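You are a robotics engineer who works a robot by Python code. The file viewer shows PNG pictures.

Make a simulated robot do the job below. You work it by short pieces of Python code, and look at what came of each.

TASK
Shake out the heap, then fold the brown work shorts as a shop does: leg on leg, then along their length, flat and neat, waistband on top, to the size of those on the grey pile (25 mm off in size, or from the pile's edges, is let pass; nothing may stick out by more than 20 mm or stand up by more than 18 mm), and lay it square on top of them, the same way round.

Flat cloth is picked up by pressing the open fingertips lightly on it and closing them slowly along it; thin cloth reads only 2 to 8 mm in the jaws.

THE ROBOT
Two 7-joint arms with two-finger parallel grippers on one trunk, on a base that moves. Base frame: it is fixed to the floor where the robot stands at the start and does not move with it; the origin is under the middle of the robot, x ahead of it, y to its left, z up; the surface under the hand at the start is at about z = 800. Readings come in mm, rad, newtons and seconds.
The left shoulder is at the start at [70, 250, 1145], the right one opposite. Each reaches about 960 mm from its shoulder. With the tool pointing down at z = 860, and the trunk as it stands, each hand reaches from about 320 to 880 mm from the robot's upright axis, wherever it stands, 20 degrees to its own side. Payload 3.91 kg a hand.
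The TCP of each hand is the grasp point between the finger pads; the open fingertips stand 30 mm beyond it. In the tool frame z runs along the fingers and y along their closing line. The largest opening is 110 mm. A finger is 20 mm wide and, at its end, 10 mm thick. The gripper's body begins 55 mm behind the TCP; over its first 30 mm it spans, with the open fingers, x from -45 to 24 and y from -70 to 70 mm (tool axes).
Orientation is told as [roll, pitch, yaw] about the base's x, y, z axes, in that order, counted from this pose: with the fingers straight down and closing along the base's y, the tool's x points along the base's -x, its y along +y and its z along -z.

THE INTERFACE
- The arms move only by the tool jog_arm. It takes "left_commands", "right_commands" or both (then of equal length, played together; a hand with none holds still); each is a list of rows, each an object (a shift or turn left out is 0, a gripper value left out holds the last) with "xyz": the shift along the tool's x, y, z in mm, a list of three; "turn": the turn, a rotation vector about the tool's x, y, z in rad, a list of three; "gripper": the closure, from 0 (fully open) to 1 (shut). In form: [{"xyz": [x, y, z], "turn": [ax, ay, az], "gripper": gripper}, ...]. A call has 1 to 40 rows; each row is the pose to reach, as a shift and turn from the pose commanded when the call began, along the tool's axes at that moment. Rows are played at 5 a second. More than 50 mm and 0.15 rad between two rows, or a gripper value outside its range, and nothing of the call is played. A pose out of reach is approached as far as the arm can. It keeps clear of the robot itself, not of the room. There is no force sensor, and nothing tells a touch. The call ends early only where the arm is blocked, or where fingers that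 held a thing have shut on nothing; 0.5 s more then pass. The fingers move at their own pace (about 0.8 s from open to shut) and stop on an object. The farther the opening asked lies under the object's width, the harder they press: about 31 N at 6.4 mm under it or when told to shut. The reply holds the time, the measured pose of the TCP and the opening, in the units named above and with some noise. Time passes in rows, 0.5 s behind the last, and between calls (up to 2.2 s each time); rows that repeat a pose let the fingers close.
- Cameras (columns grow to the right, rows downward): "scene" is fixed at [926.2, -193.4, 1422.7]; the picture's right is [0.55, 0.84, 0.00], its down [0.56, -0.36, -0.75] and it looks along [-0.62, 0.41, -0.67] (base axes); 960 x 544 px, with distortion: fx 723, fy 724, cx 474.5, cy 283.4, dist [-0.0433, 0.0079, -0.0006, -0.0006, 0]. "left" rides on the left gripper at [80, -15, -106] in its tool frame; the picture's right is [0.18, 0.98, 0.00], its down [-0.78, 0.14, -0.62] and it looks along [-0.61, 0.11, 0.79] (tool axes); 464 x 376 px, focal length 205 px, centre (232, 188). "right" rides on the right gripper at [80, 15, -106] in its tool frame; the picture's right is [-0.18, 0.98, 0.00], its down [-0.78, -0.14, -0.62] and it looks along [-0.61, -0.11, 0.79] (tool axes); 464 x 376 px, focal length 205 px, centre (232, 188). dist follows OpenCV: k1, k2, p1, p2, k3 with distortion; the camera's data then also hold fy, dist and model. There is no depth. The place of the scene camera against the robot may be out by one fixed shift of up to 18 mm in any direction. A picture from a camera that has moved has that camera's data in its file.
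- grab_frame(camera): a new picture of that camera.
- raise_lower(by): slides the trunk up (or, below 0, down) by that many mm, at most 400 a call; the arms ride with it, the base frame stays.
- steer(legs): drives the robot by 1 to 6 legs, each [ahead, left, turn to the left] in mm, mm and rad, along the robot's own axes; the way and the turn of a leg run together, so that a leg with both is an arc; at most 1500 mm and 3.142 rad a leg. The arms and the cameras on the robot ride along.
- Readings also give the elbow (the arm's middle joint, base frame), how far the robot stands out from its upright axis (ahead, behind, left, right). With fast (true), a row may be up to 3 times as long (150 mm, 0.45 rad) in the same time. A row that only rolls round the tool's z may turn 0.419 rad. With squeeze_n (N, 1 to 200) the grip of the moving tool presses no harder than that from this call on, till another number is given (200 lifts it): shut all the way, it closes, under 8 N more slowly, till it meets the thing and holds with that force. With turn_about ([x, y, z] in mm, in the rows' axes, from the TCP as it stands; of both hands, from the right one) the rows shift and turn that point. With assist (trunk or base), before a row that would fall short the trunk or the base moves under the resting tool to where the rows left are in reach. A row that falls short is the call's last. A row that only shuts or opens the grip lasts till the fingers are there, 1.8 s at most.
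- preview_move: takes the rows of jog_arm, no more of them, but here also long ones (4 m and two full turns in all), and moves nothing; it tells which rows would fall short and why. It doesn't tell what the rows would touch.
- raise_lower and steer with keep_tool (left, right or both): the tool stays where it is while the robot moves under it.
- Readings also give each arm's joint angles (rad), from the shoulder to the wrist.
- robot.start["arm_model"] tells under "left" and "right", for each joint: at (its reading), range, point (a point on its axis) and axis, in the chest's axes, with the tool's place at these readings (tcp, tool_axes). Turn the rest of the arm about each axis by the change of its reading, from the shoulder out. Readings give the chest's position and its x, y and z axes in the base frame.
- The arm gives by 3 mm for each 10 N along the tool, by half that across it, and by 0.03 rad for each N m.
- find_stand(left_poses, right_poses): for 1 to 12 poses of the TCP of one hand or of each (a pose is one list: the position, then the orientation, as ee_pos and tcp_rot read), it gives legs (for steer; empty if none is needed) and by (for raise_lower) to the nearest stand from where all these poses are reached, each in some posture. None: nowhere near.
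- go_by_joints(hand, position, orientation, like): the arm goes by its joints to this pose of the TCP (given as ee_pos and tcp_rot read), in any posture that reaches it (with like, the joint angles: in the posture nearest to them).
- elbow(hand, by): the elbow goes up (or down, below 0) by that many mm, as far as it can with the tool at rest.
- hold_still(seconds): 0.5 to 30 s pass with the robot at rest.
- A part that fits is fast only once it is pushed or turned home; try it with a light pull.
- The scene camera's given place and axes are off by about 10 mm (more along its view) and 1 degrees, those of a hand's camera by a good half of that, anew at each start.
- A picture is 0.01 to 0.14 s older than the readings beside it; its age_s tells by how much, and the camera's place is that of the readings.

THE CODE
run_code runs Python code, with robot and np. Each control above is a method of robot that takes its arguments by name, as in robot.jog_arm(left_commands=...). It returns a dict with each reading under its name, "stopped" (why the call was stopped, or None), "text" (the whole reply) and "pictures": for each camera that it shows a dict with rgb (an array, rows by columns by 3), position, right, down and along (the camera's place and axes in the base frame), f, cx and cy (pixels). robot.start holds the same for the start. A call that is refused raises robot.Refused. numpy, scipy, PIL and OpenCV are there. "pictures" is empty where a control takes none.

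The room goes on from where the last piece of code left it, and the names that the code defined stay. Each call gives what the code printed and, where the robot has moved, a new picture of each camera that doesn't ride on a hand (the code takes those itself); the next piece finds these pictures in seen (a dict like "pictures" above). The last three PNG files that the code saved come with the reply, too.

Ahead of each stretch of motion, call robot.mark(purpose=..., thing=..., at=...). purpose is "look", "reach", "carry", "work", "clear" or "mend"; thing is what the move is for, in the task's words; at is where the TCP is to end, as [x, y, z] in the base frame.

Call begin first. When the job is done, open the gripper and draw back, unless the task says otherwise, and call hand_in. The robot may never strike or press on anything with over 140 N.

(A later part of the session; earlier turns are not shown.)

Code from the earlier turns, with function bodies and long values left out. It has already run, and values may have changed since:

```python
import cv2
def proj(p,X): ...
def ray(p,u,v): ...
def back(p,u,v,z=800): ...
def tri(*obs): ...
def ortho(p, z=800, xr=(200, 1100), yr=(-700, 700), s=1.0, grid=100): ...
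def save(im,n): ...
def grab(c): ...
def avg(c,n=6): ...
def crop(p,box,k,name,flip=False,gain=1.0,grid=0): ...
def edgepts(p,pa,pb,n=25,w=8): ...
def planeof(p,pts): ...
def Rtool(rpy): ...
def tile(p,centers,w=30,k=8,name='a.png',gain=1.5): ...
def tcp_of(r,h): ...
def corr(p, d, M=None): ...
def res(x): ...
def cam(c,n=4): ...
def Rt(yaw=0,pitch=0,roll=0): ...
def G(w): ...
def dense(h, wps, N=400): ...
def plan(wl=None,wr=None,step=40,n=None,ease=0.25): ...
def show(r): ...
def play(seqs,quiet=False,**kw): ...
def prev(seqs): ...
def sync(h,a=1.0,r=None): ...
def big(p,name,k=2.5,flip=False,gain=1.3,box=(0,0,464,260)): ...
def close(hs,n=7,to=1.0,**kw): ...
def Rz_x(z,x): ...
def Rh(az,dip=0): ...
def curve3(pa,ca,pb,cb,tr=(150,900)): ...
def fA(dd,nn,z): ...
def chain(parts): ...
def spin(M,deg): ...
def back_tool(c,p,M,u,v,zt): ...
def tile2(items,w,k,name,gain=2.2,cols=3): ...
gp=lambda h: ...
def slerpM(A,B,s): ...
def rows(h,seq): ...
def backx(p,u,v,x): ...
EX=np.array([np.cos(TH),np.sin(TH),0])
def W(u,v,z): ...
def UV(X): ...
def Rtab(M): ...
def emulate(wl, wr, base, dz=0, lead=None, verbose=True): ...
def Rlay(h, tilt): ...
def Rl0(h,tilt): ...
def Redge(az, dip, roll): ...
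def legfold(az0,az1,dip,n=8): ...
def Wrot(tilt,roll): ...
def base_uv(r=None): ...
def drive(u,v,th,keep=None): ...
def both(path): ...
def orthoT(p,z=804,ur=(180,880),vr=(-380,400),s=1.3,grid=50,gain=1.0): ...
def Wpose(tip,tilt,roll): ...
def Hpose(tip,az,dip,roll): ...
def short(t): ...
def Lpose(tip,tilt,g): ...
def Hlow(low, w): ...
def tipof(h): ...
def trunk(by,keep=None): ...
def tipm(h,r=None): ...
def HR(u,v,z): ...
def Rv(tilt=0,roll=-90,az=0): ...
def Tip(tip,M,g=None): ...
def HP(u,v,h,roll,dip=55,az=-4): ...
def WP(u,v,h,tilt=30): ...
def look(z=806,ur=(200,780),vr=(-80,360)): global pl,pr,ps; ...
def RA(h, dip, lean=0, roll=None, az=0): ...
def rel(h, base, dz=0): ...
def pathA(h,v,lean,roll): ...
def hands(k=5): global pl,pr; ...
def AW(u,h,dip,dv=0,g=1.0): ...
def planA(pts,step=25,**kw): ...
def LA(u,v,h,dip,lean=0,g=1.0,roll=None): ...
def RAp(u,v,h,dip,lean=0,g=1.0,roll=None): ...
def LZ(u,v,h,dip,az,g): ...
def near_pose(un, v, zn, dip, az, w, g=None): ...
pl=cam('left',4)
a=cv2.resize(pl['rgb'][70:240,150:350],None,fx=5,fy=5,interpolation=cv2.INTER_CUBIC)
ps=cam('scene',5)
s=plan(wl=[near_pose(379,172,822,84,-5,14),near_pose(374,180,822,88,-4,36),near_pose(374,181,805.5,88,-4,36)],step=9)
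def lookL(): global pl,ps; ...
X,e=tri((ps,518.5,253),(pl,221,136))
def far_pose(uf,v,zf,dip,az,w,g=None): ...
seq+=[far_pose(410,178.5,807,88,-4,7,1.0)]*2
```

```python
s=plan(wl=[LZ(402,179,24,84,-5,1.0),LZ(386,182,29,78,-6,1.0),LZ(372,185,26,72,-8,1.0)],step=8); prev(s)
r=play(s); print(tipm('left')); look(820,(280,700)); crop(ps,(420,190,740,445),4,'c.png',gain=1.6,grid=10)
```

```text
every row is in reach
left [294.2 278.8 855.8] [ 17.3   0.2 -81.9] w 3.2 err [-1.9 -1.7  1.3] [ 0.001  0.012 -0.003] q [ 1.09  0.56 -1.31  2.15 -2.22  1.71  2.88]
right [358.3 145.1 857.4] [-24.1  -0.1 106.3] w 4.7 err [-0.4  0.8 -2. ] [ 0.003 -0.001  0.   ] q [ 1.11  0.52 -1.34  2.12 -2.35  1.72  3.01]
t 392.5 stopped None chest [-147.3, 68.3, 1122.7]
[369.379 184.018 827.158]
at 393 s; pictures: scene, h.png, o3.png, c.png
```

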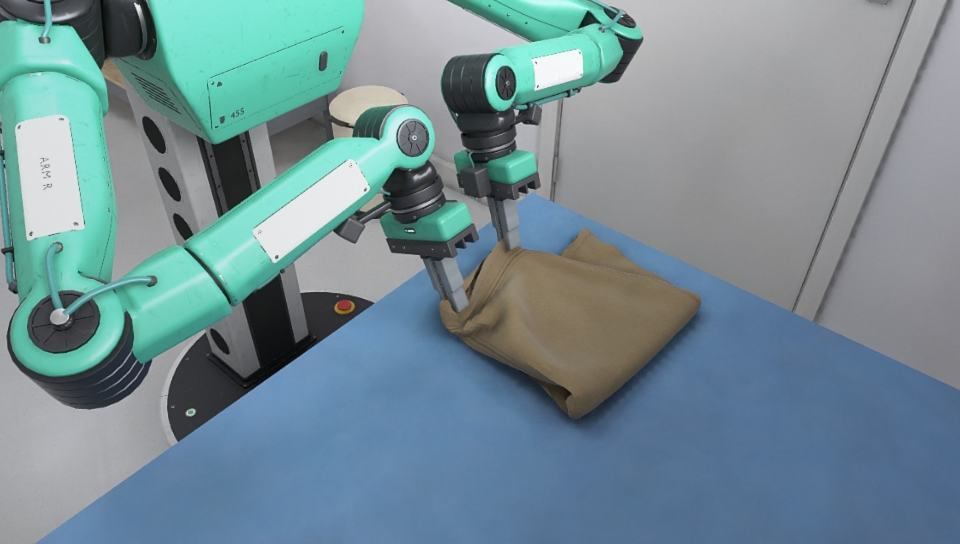

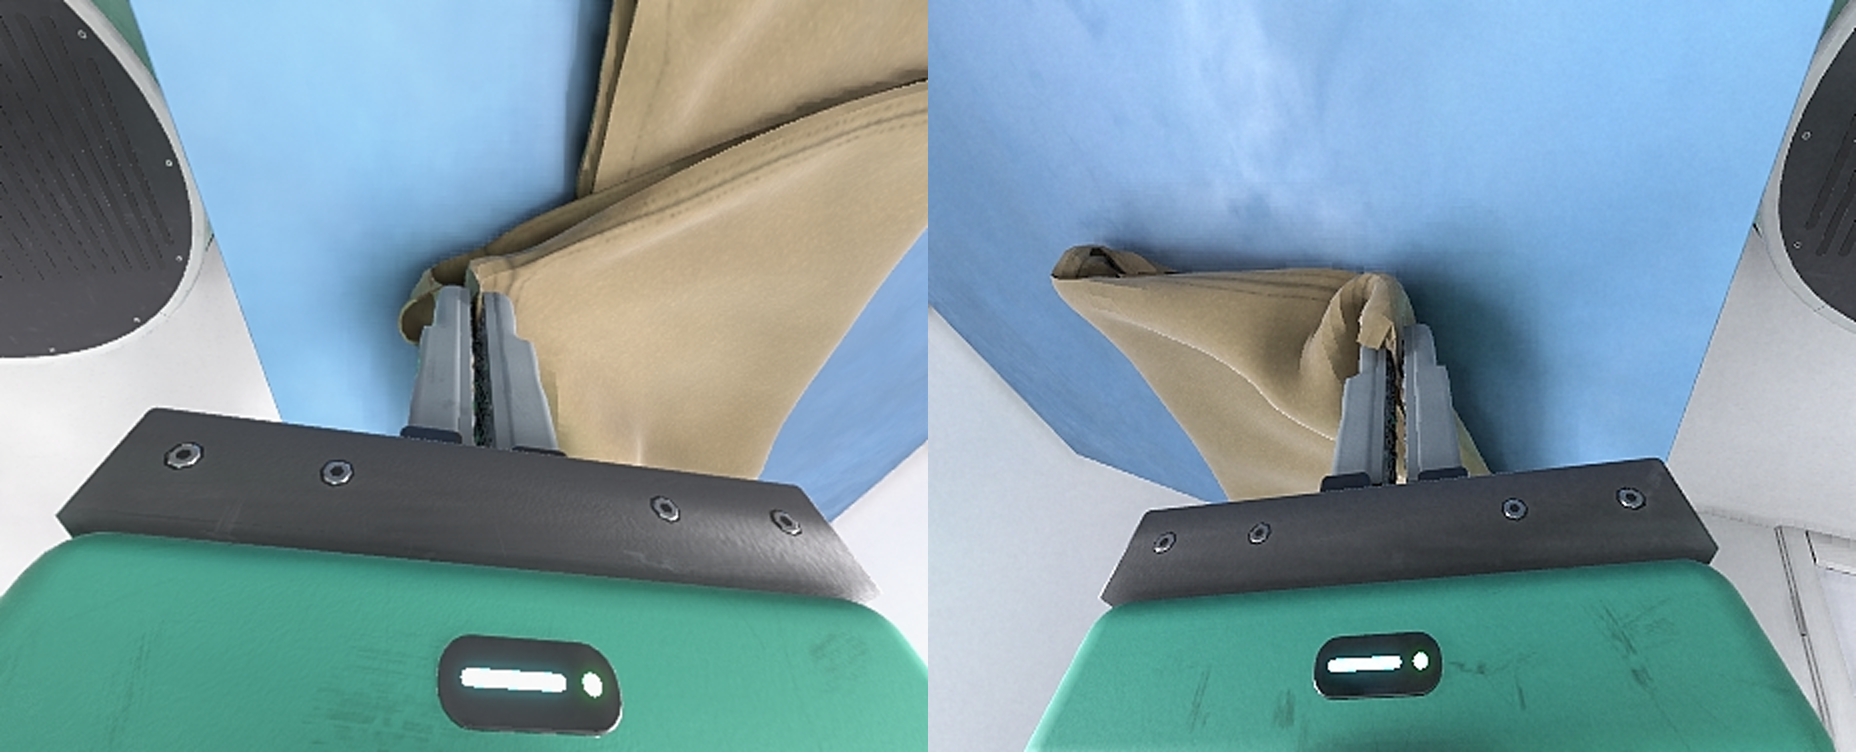

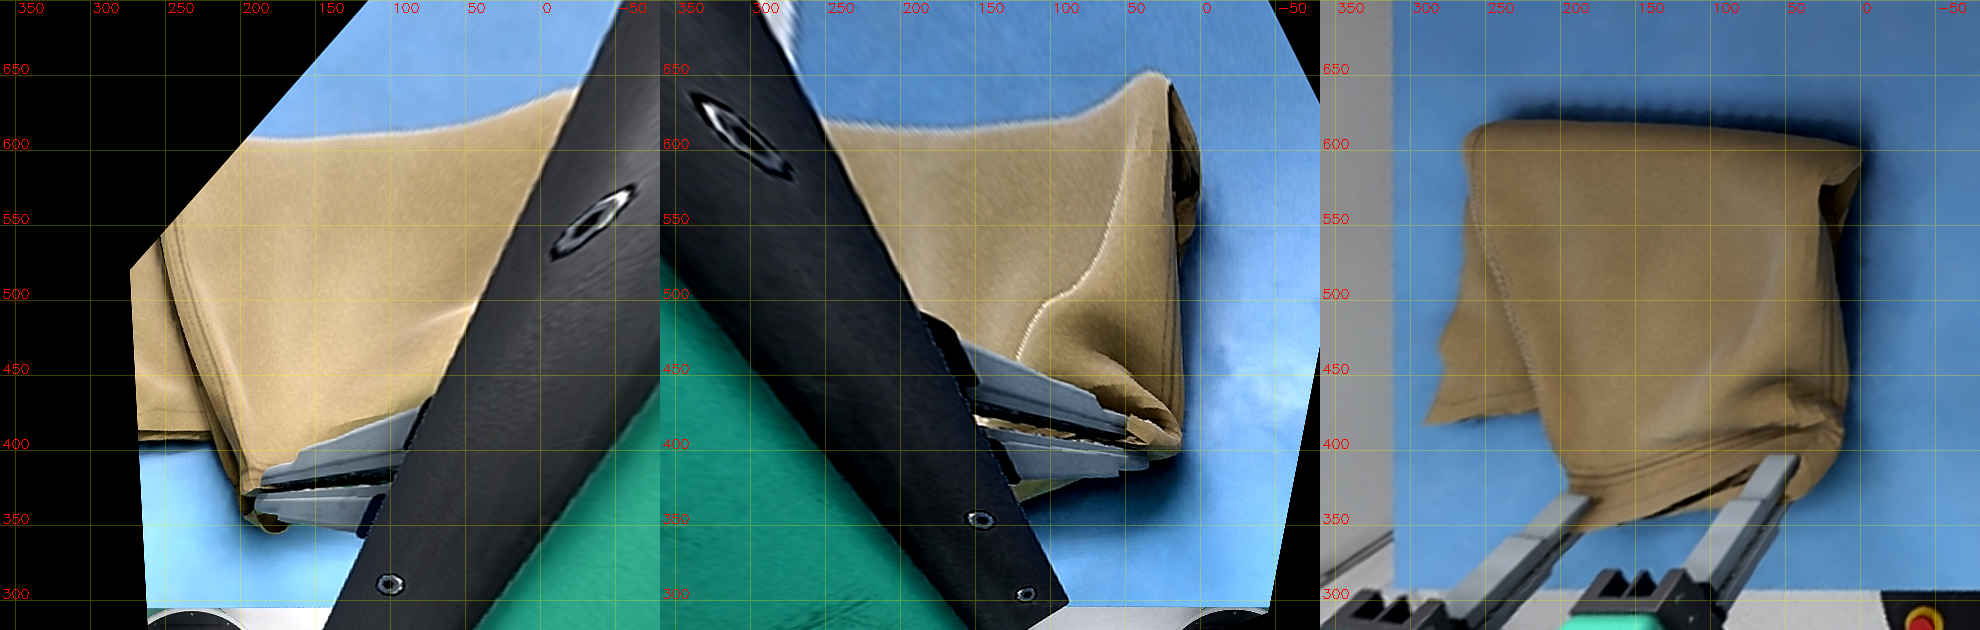

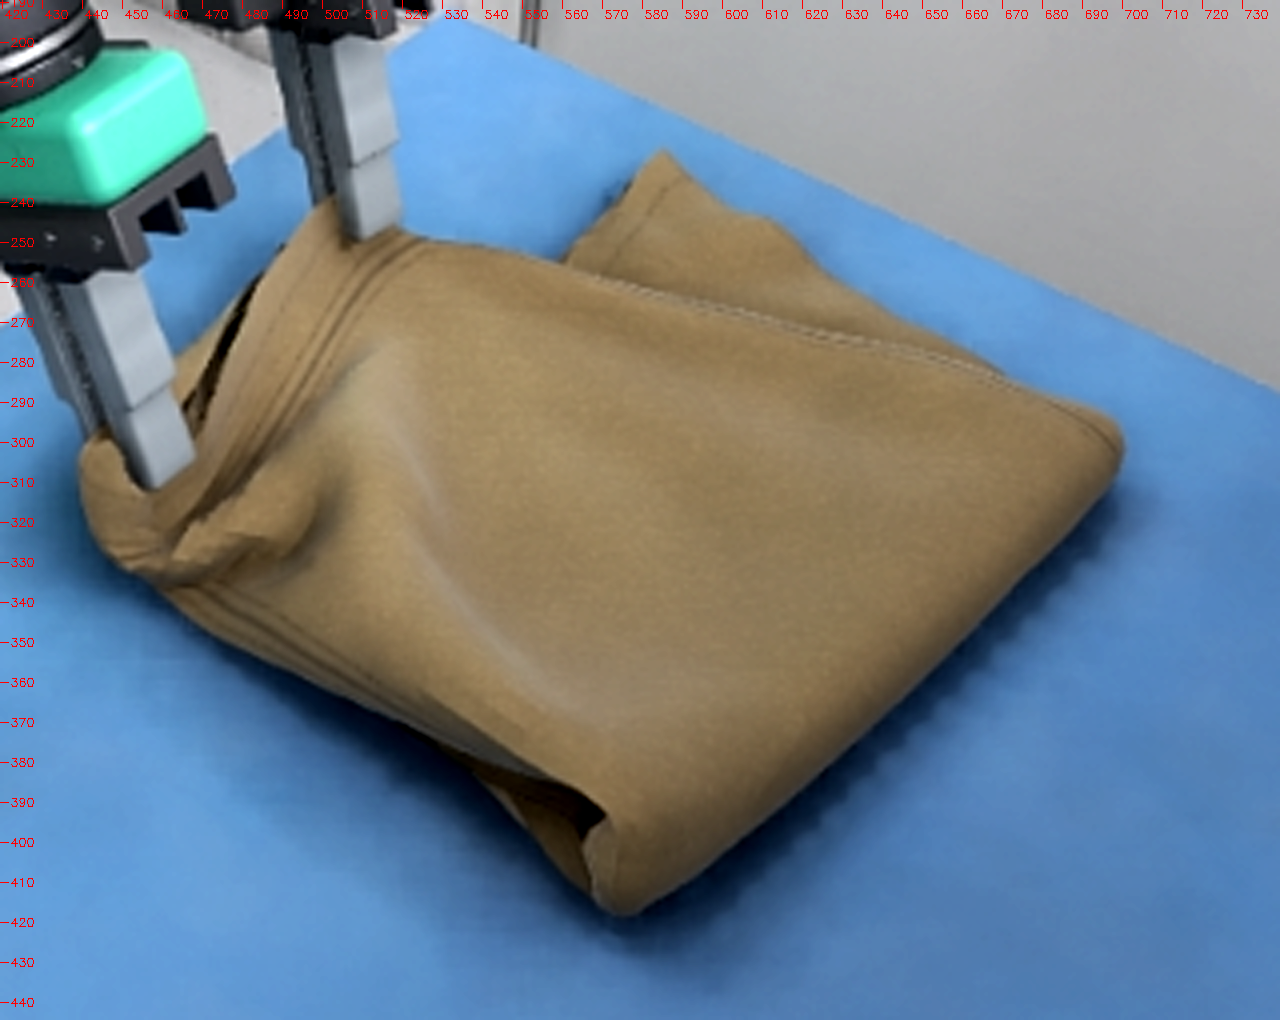

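```python
def RZ(u,v,h,dip,az,g): return Tip((u,v,800+h),Redge(az,dip,90),g)
s=plan(wr=[RZ(374,36,30,64,8,1.0)],step=6); rp=prev(s)
if 'every row' in rp['text']:
    r=play(s); print(tipm('right')); look(820,(280,700)); crop(ps,(400,190,720,445),4,'c.png',gain=1.6,grid=10)
```

```text
every row is in reach
left [294.1 279.5 856. ] [ 17.2   0.3 -81.8] w 3.2 err [-2.  -1.   1.5] [ 0.003  0.015 -0.002] q [ 1.09  0.56 -1.31  2.15 -2.21  1.72  2.88]
right [337.2 135.  854.7] [-26.3   0.1 114. ] w 4.7 err [ 0.3  1.1 -2.3] [ 0.    -0.006 -0.004] q [ 1.1   0.56 -1.37  2.21 -2.39  1.67  2.94]
t 395.0 stopped None chest [-147.3, 68.4, 1122.7]
[374.697  36.848 827.805]
at 395 s; pictures: scene, h.png, o3.png, c.png
```

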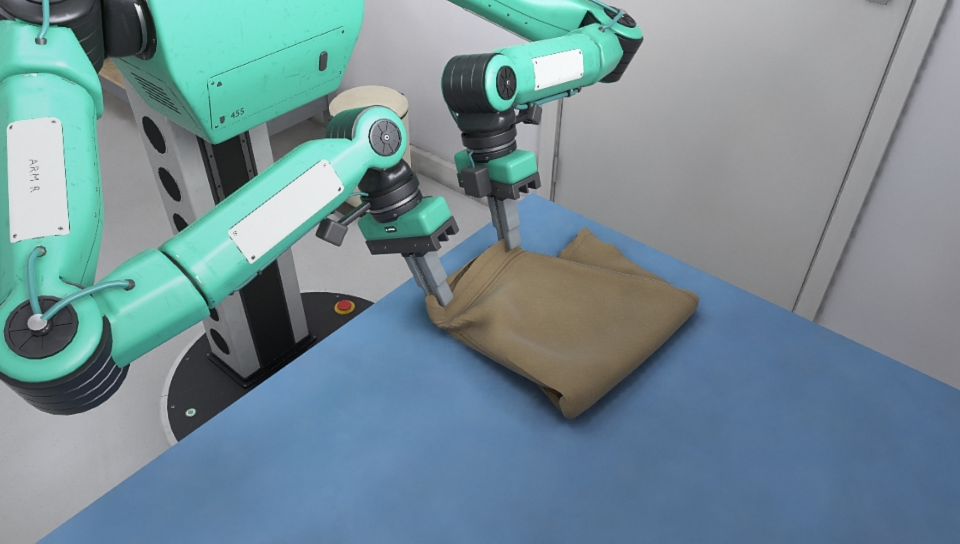

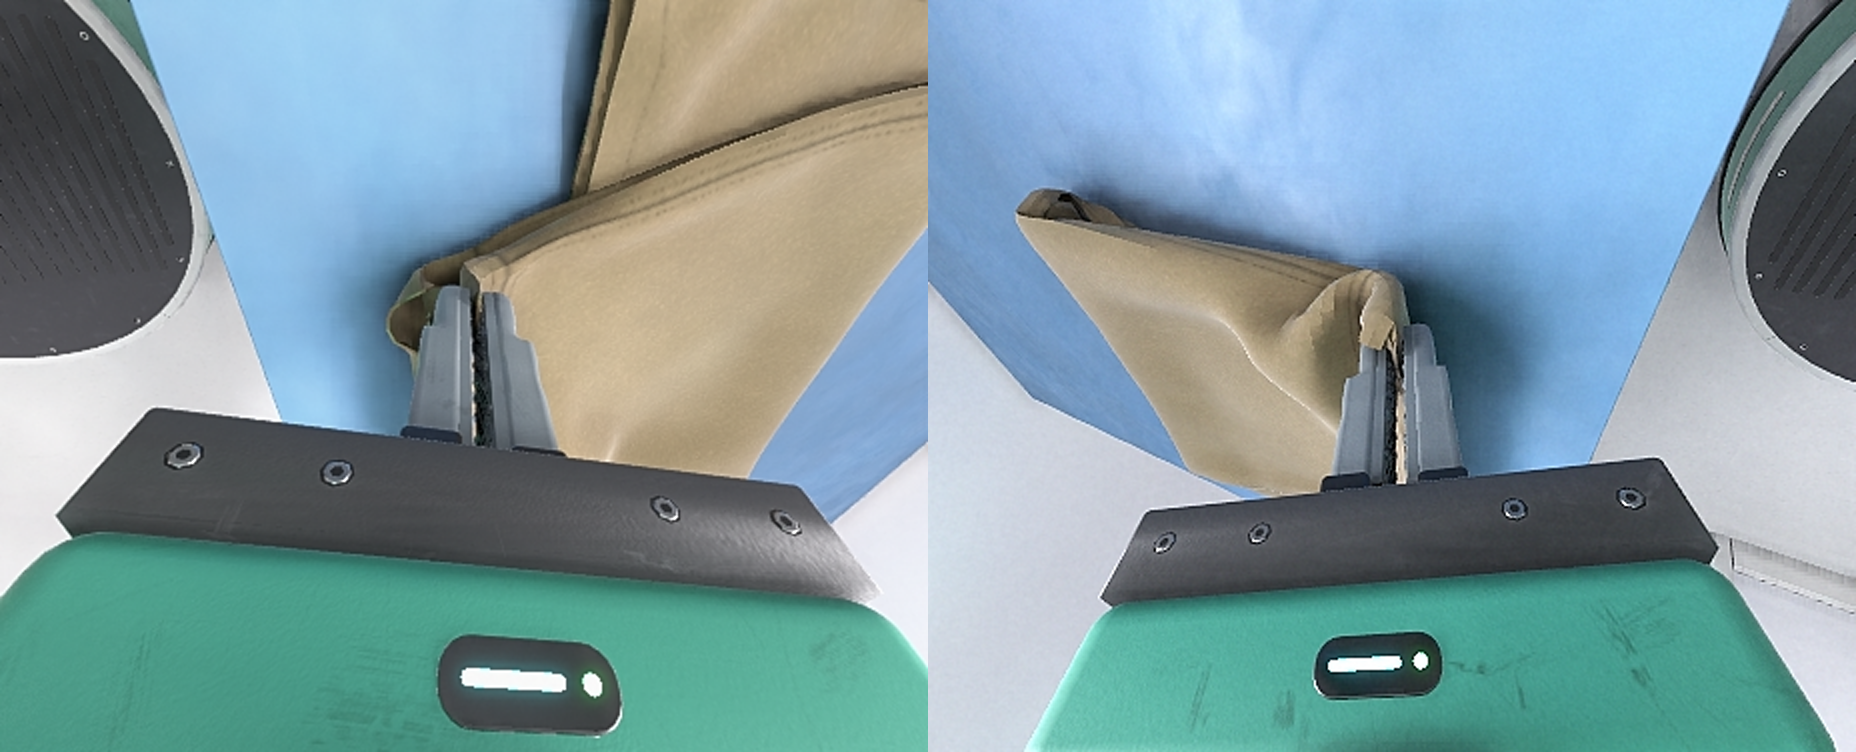

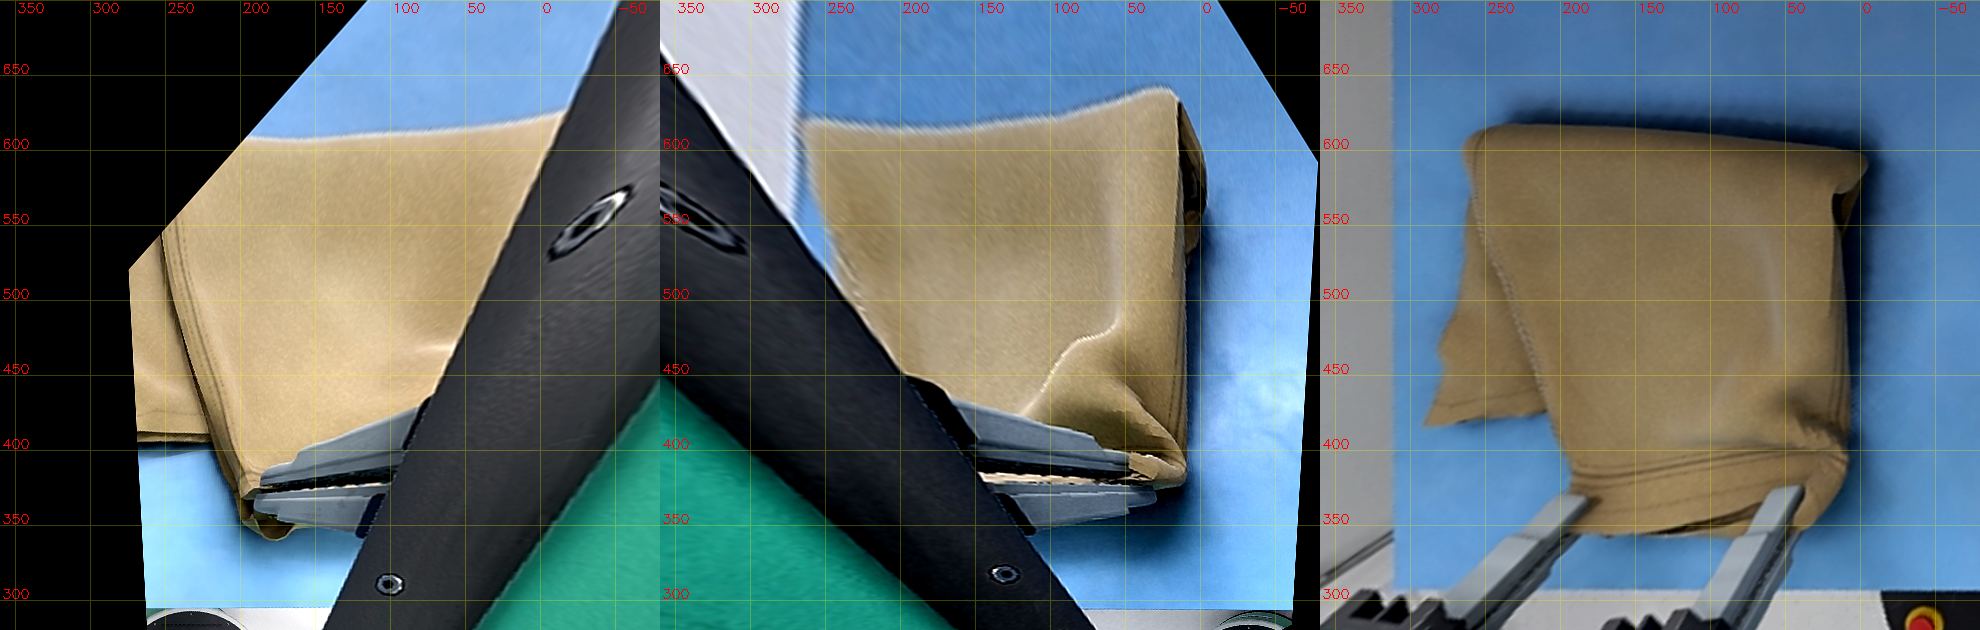

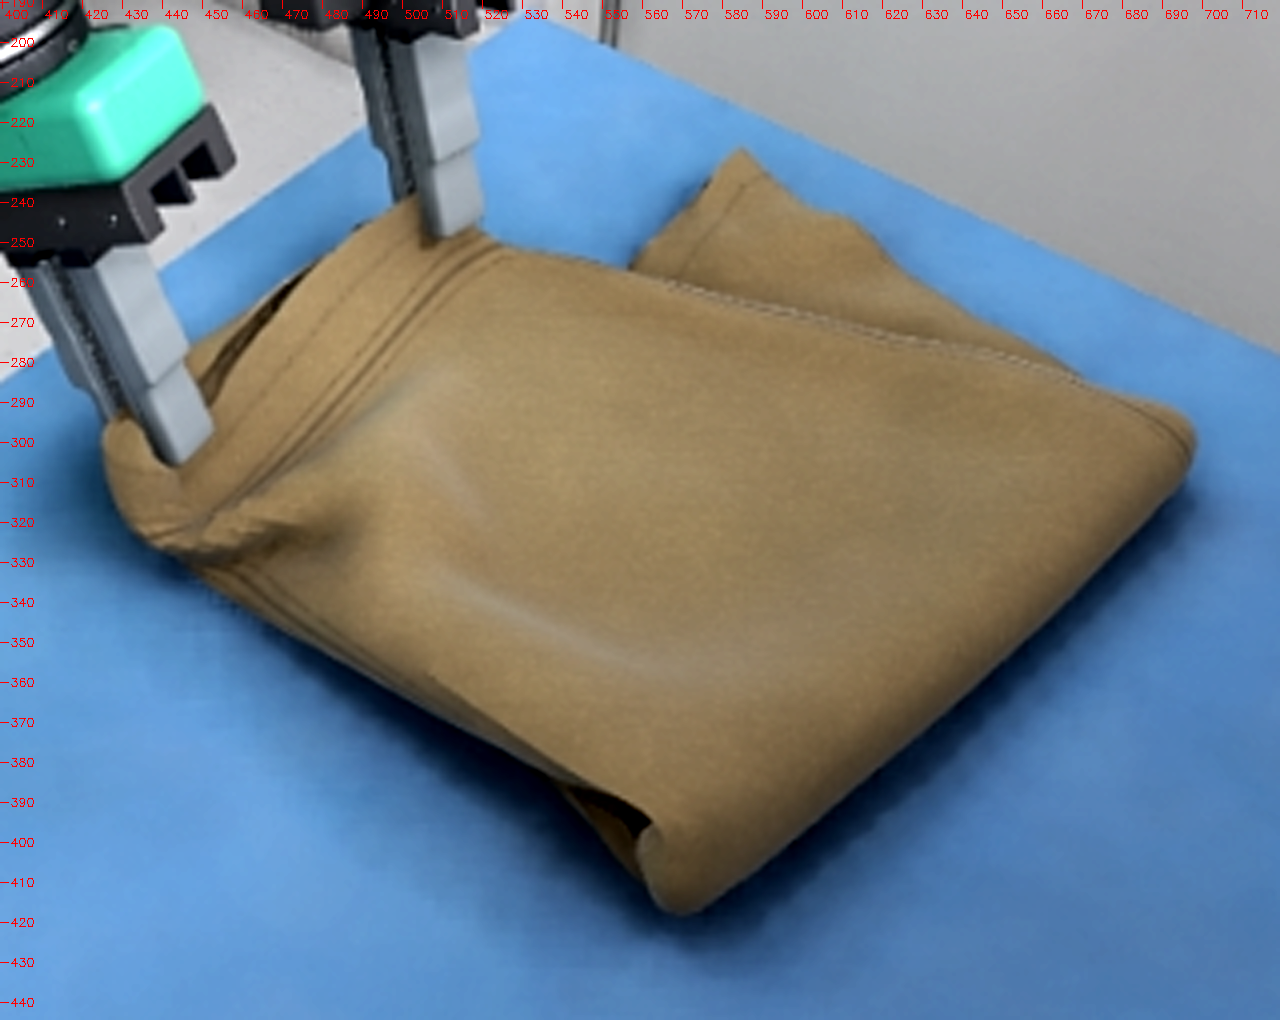

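```python
robot.mark(purpose="clear",thing="brown work shorts",at=[float(x) for x in LZ(360,190,130,80,-15,0)[0]])
p1=dict(wl=[LZ(359,186,22,72,-9,G(28))],wr=[RZ(362,35,27,64,9,G(28))],n=3)
p2=dict(wl=[LZ(345,187,16,72,-13,G(28)),LZ(332,188,15,73,-16,G(28))],wr=[RZ(348,34,23,66,13,G(28)),RZ(335,33,22,68,16,G(28))],n=6)
p3=dict(wl=[LZ(330,192,55,76,-18,G(36)),LZ(420,225,150,84,-12,G(60))],wr=[RZ(333,30,60,72,18,G(36)),RZ(420,20,150,84,12,G(60))],step=30)
sq,ok=chain([p1,p2,p3])
if ok:
    play({h:sq[0][h]+sq[1][h] for h in ('left','right')},quiet=True,squeeze_n=200); r=play(sq[2]); look(820,(280,700)); crop(ps,(400,190,720,445),4,'c.png',gain=1.6,grid=10)
```

```text
every row is in reach
left [336.2 331.8 981.4] [  5.5   0.2 -85.9] w 58.2 err [-0.8 -1.6  1.6] [ 0.003  0.009 -0.003] q [ 1.45  0.61 -1.29  1.94 -1.68  1.76  2.65]
right [393.4 135.8 978.4] [ -6.4   0.2 118.3] w 60.7 err [-1.4  0.4 -1.4] [-0.    -0.008  0.001] q [ 1.42  0.53 -1.26  1.92 -1.73  1.78  2.69]
t 399.8 stopped None chest [-146.9, 68.4, 1122.4]
at 400 s; pictures: scene, h.png, o3.png, c.png
```

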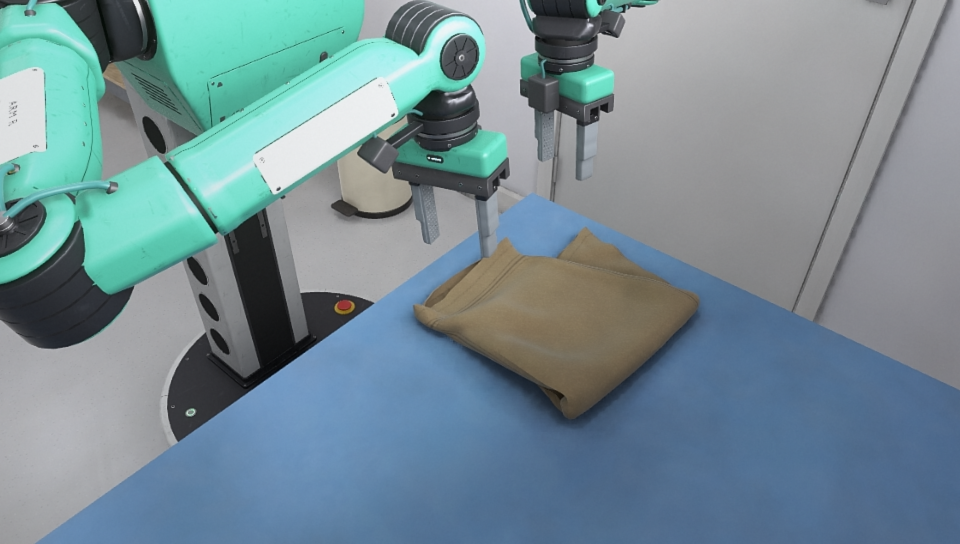

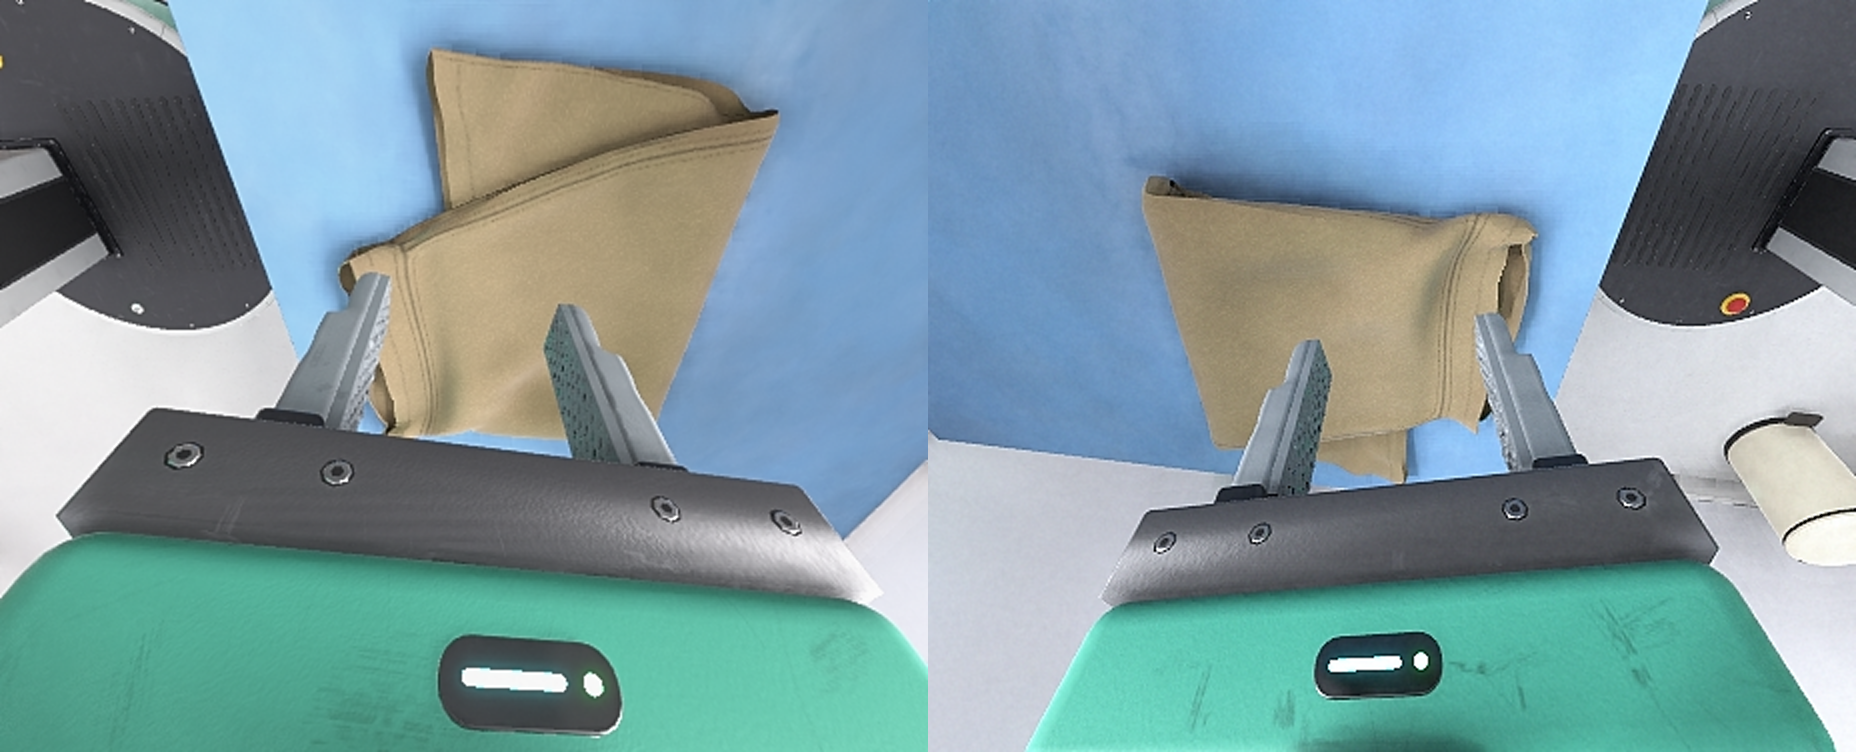

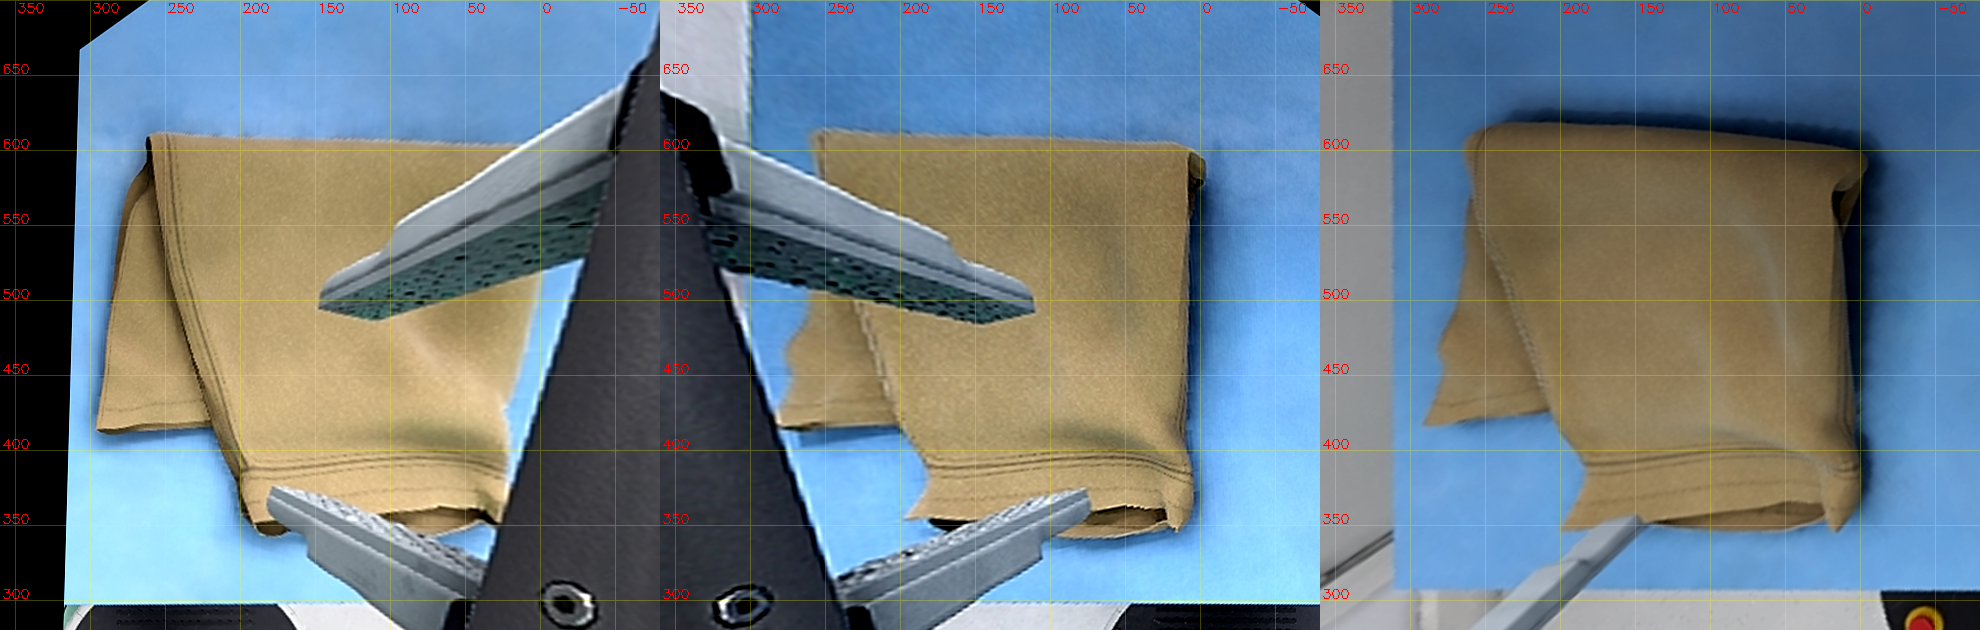

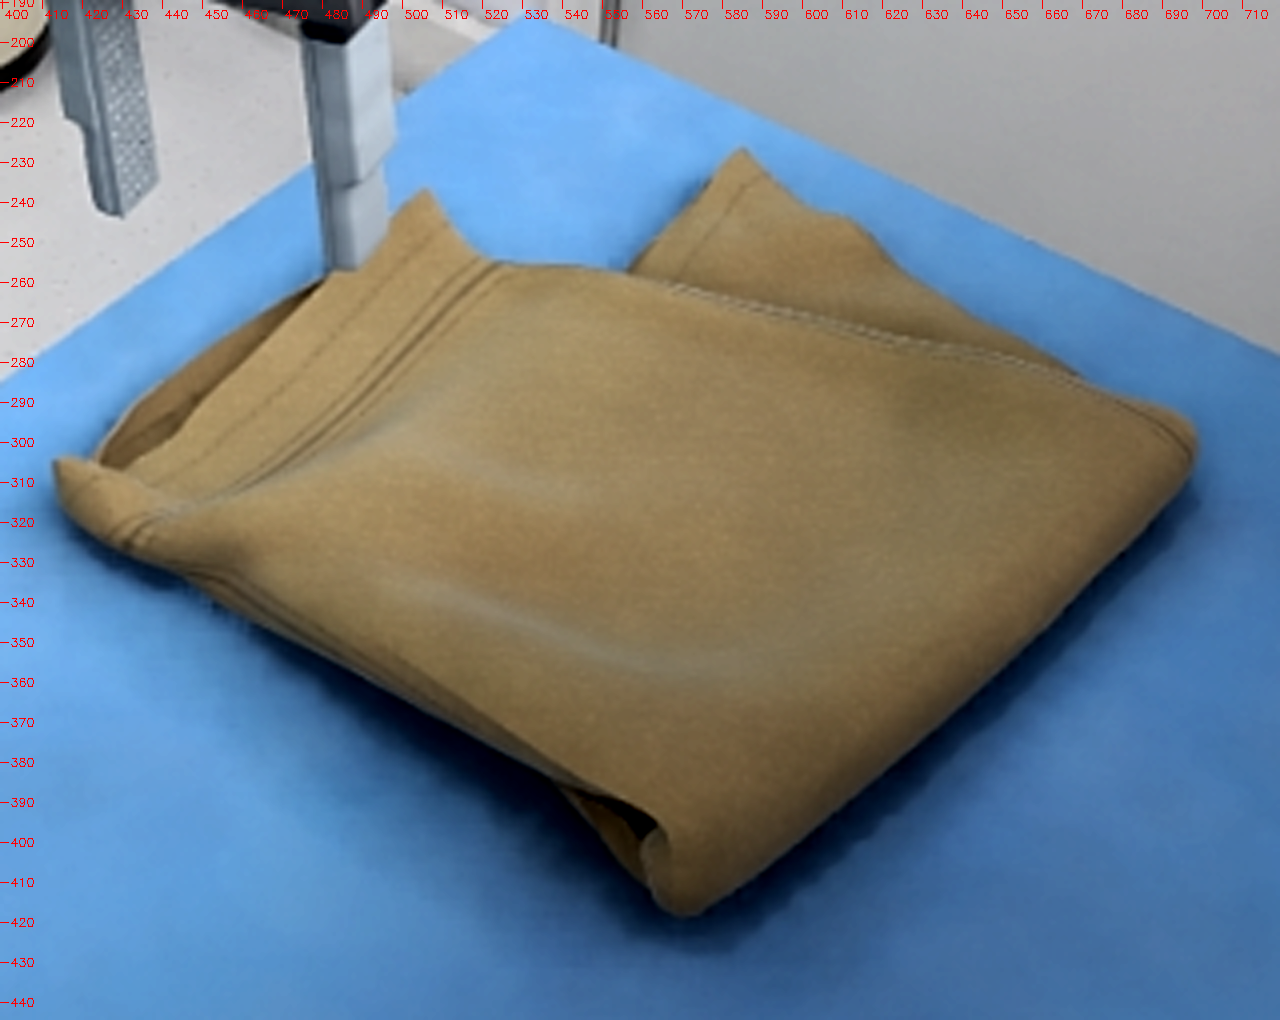

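```python
ps=cam('scene',10); pl=cam('left',8); pr=cam('right',8)
crop(pl,(150,10,400,230),6,'c2.png',gain=1.5,grid=10)
crop(pr,(95,70,320,250),7,'c3.png',gain=1.5,grid=10)
crop(ps,(400,280,620,430),7,'c.png',gain=1.8,grid=10)
```

```text
at 400 s; pictures: c2.png, c3.png, c.png
```

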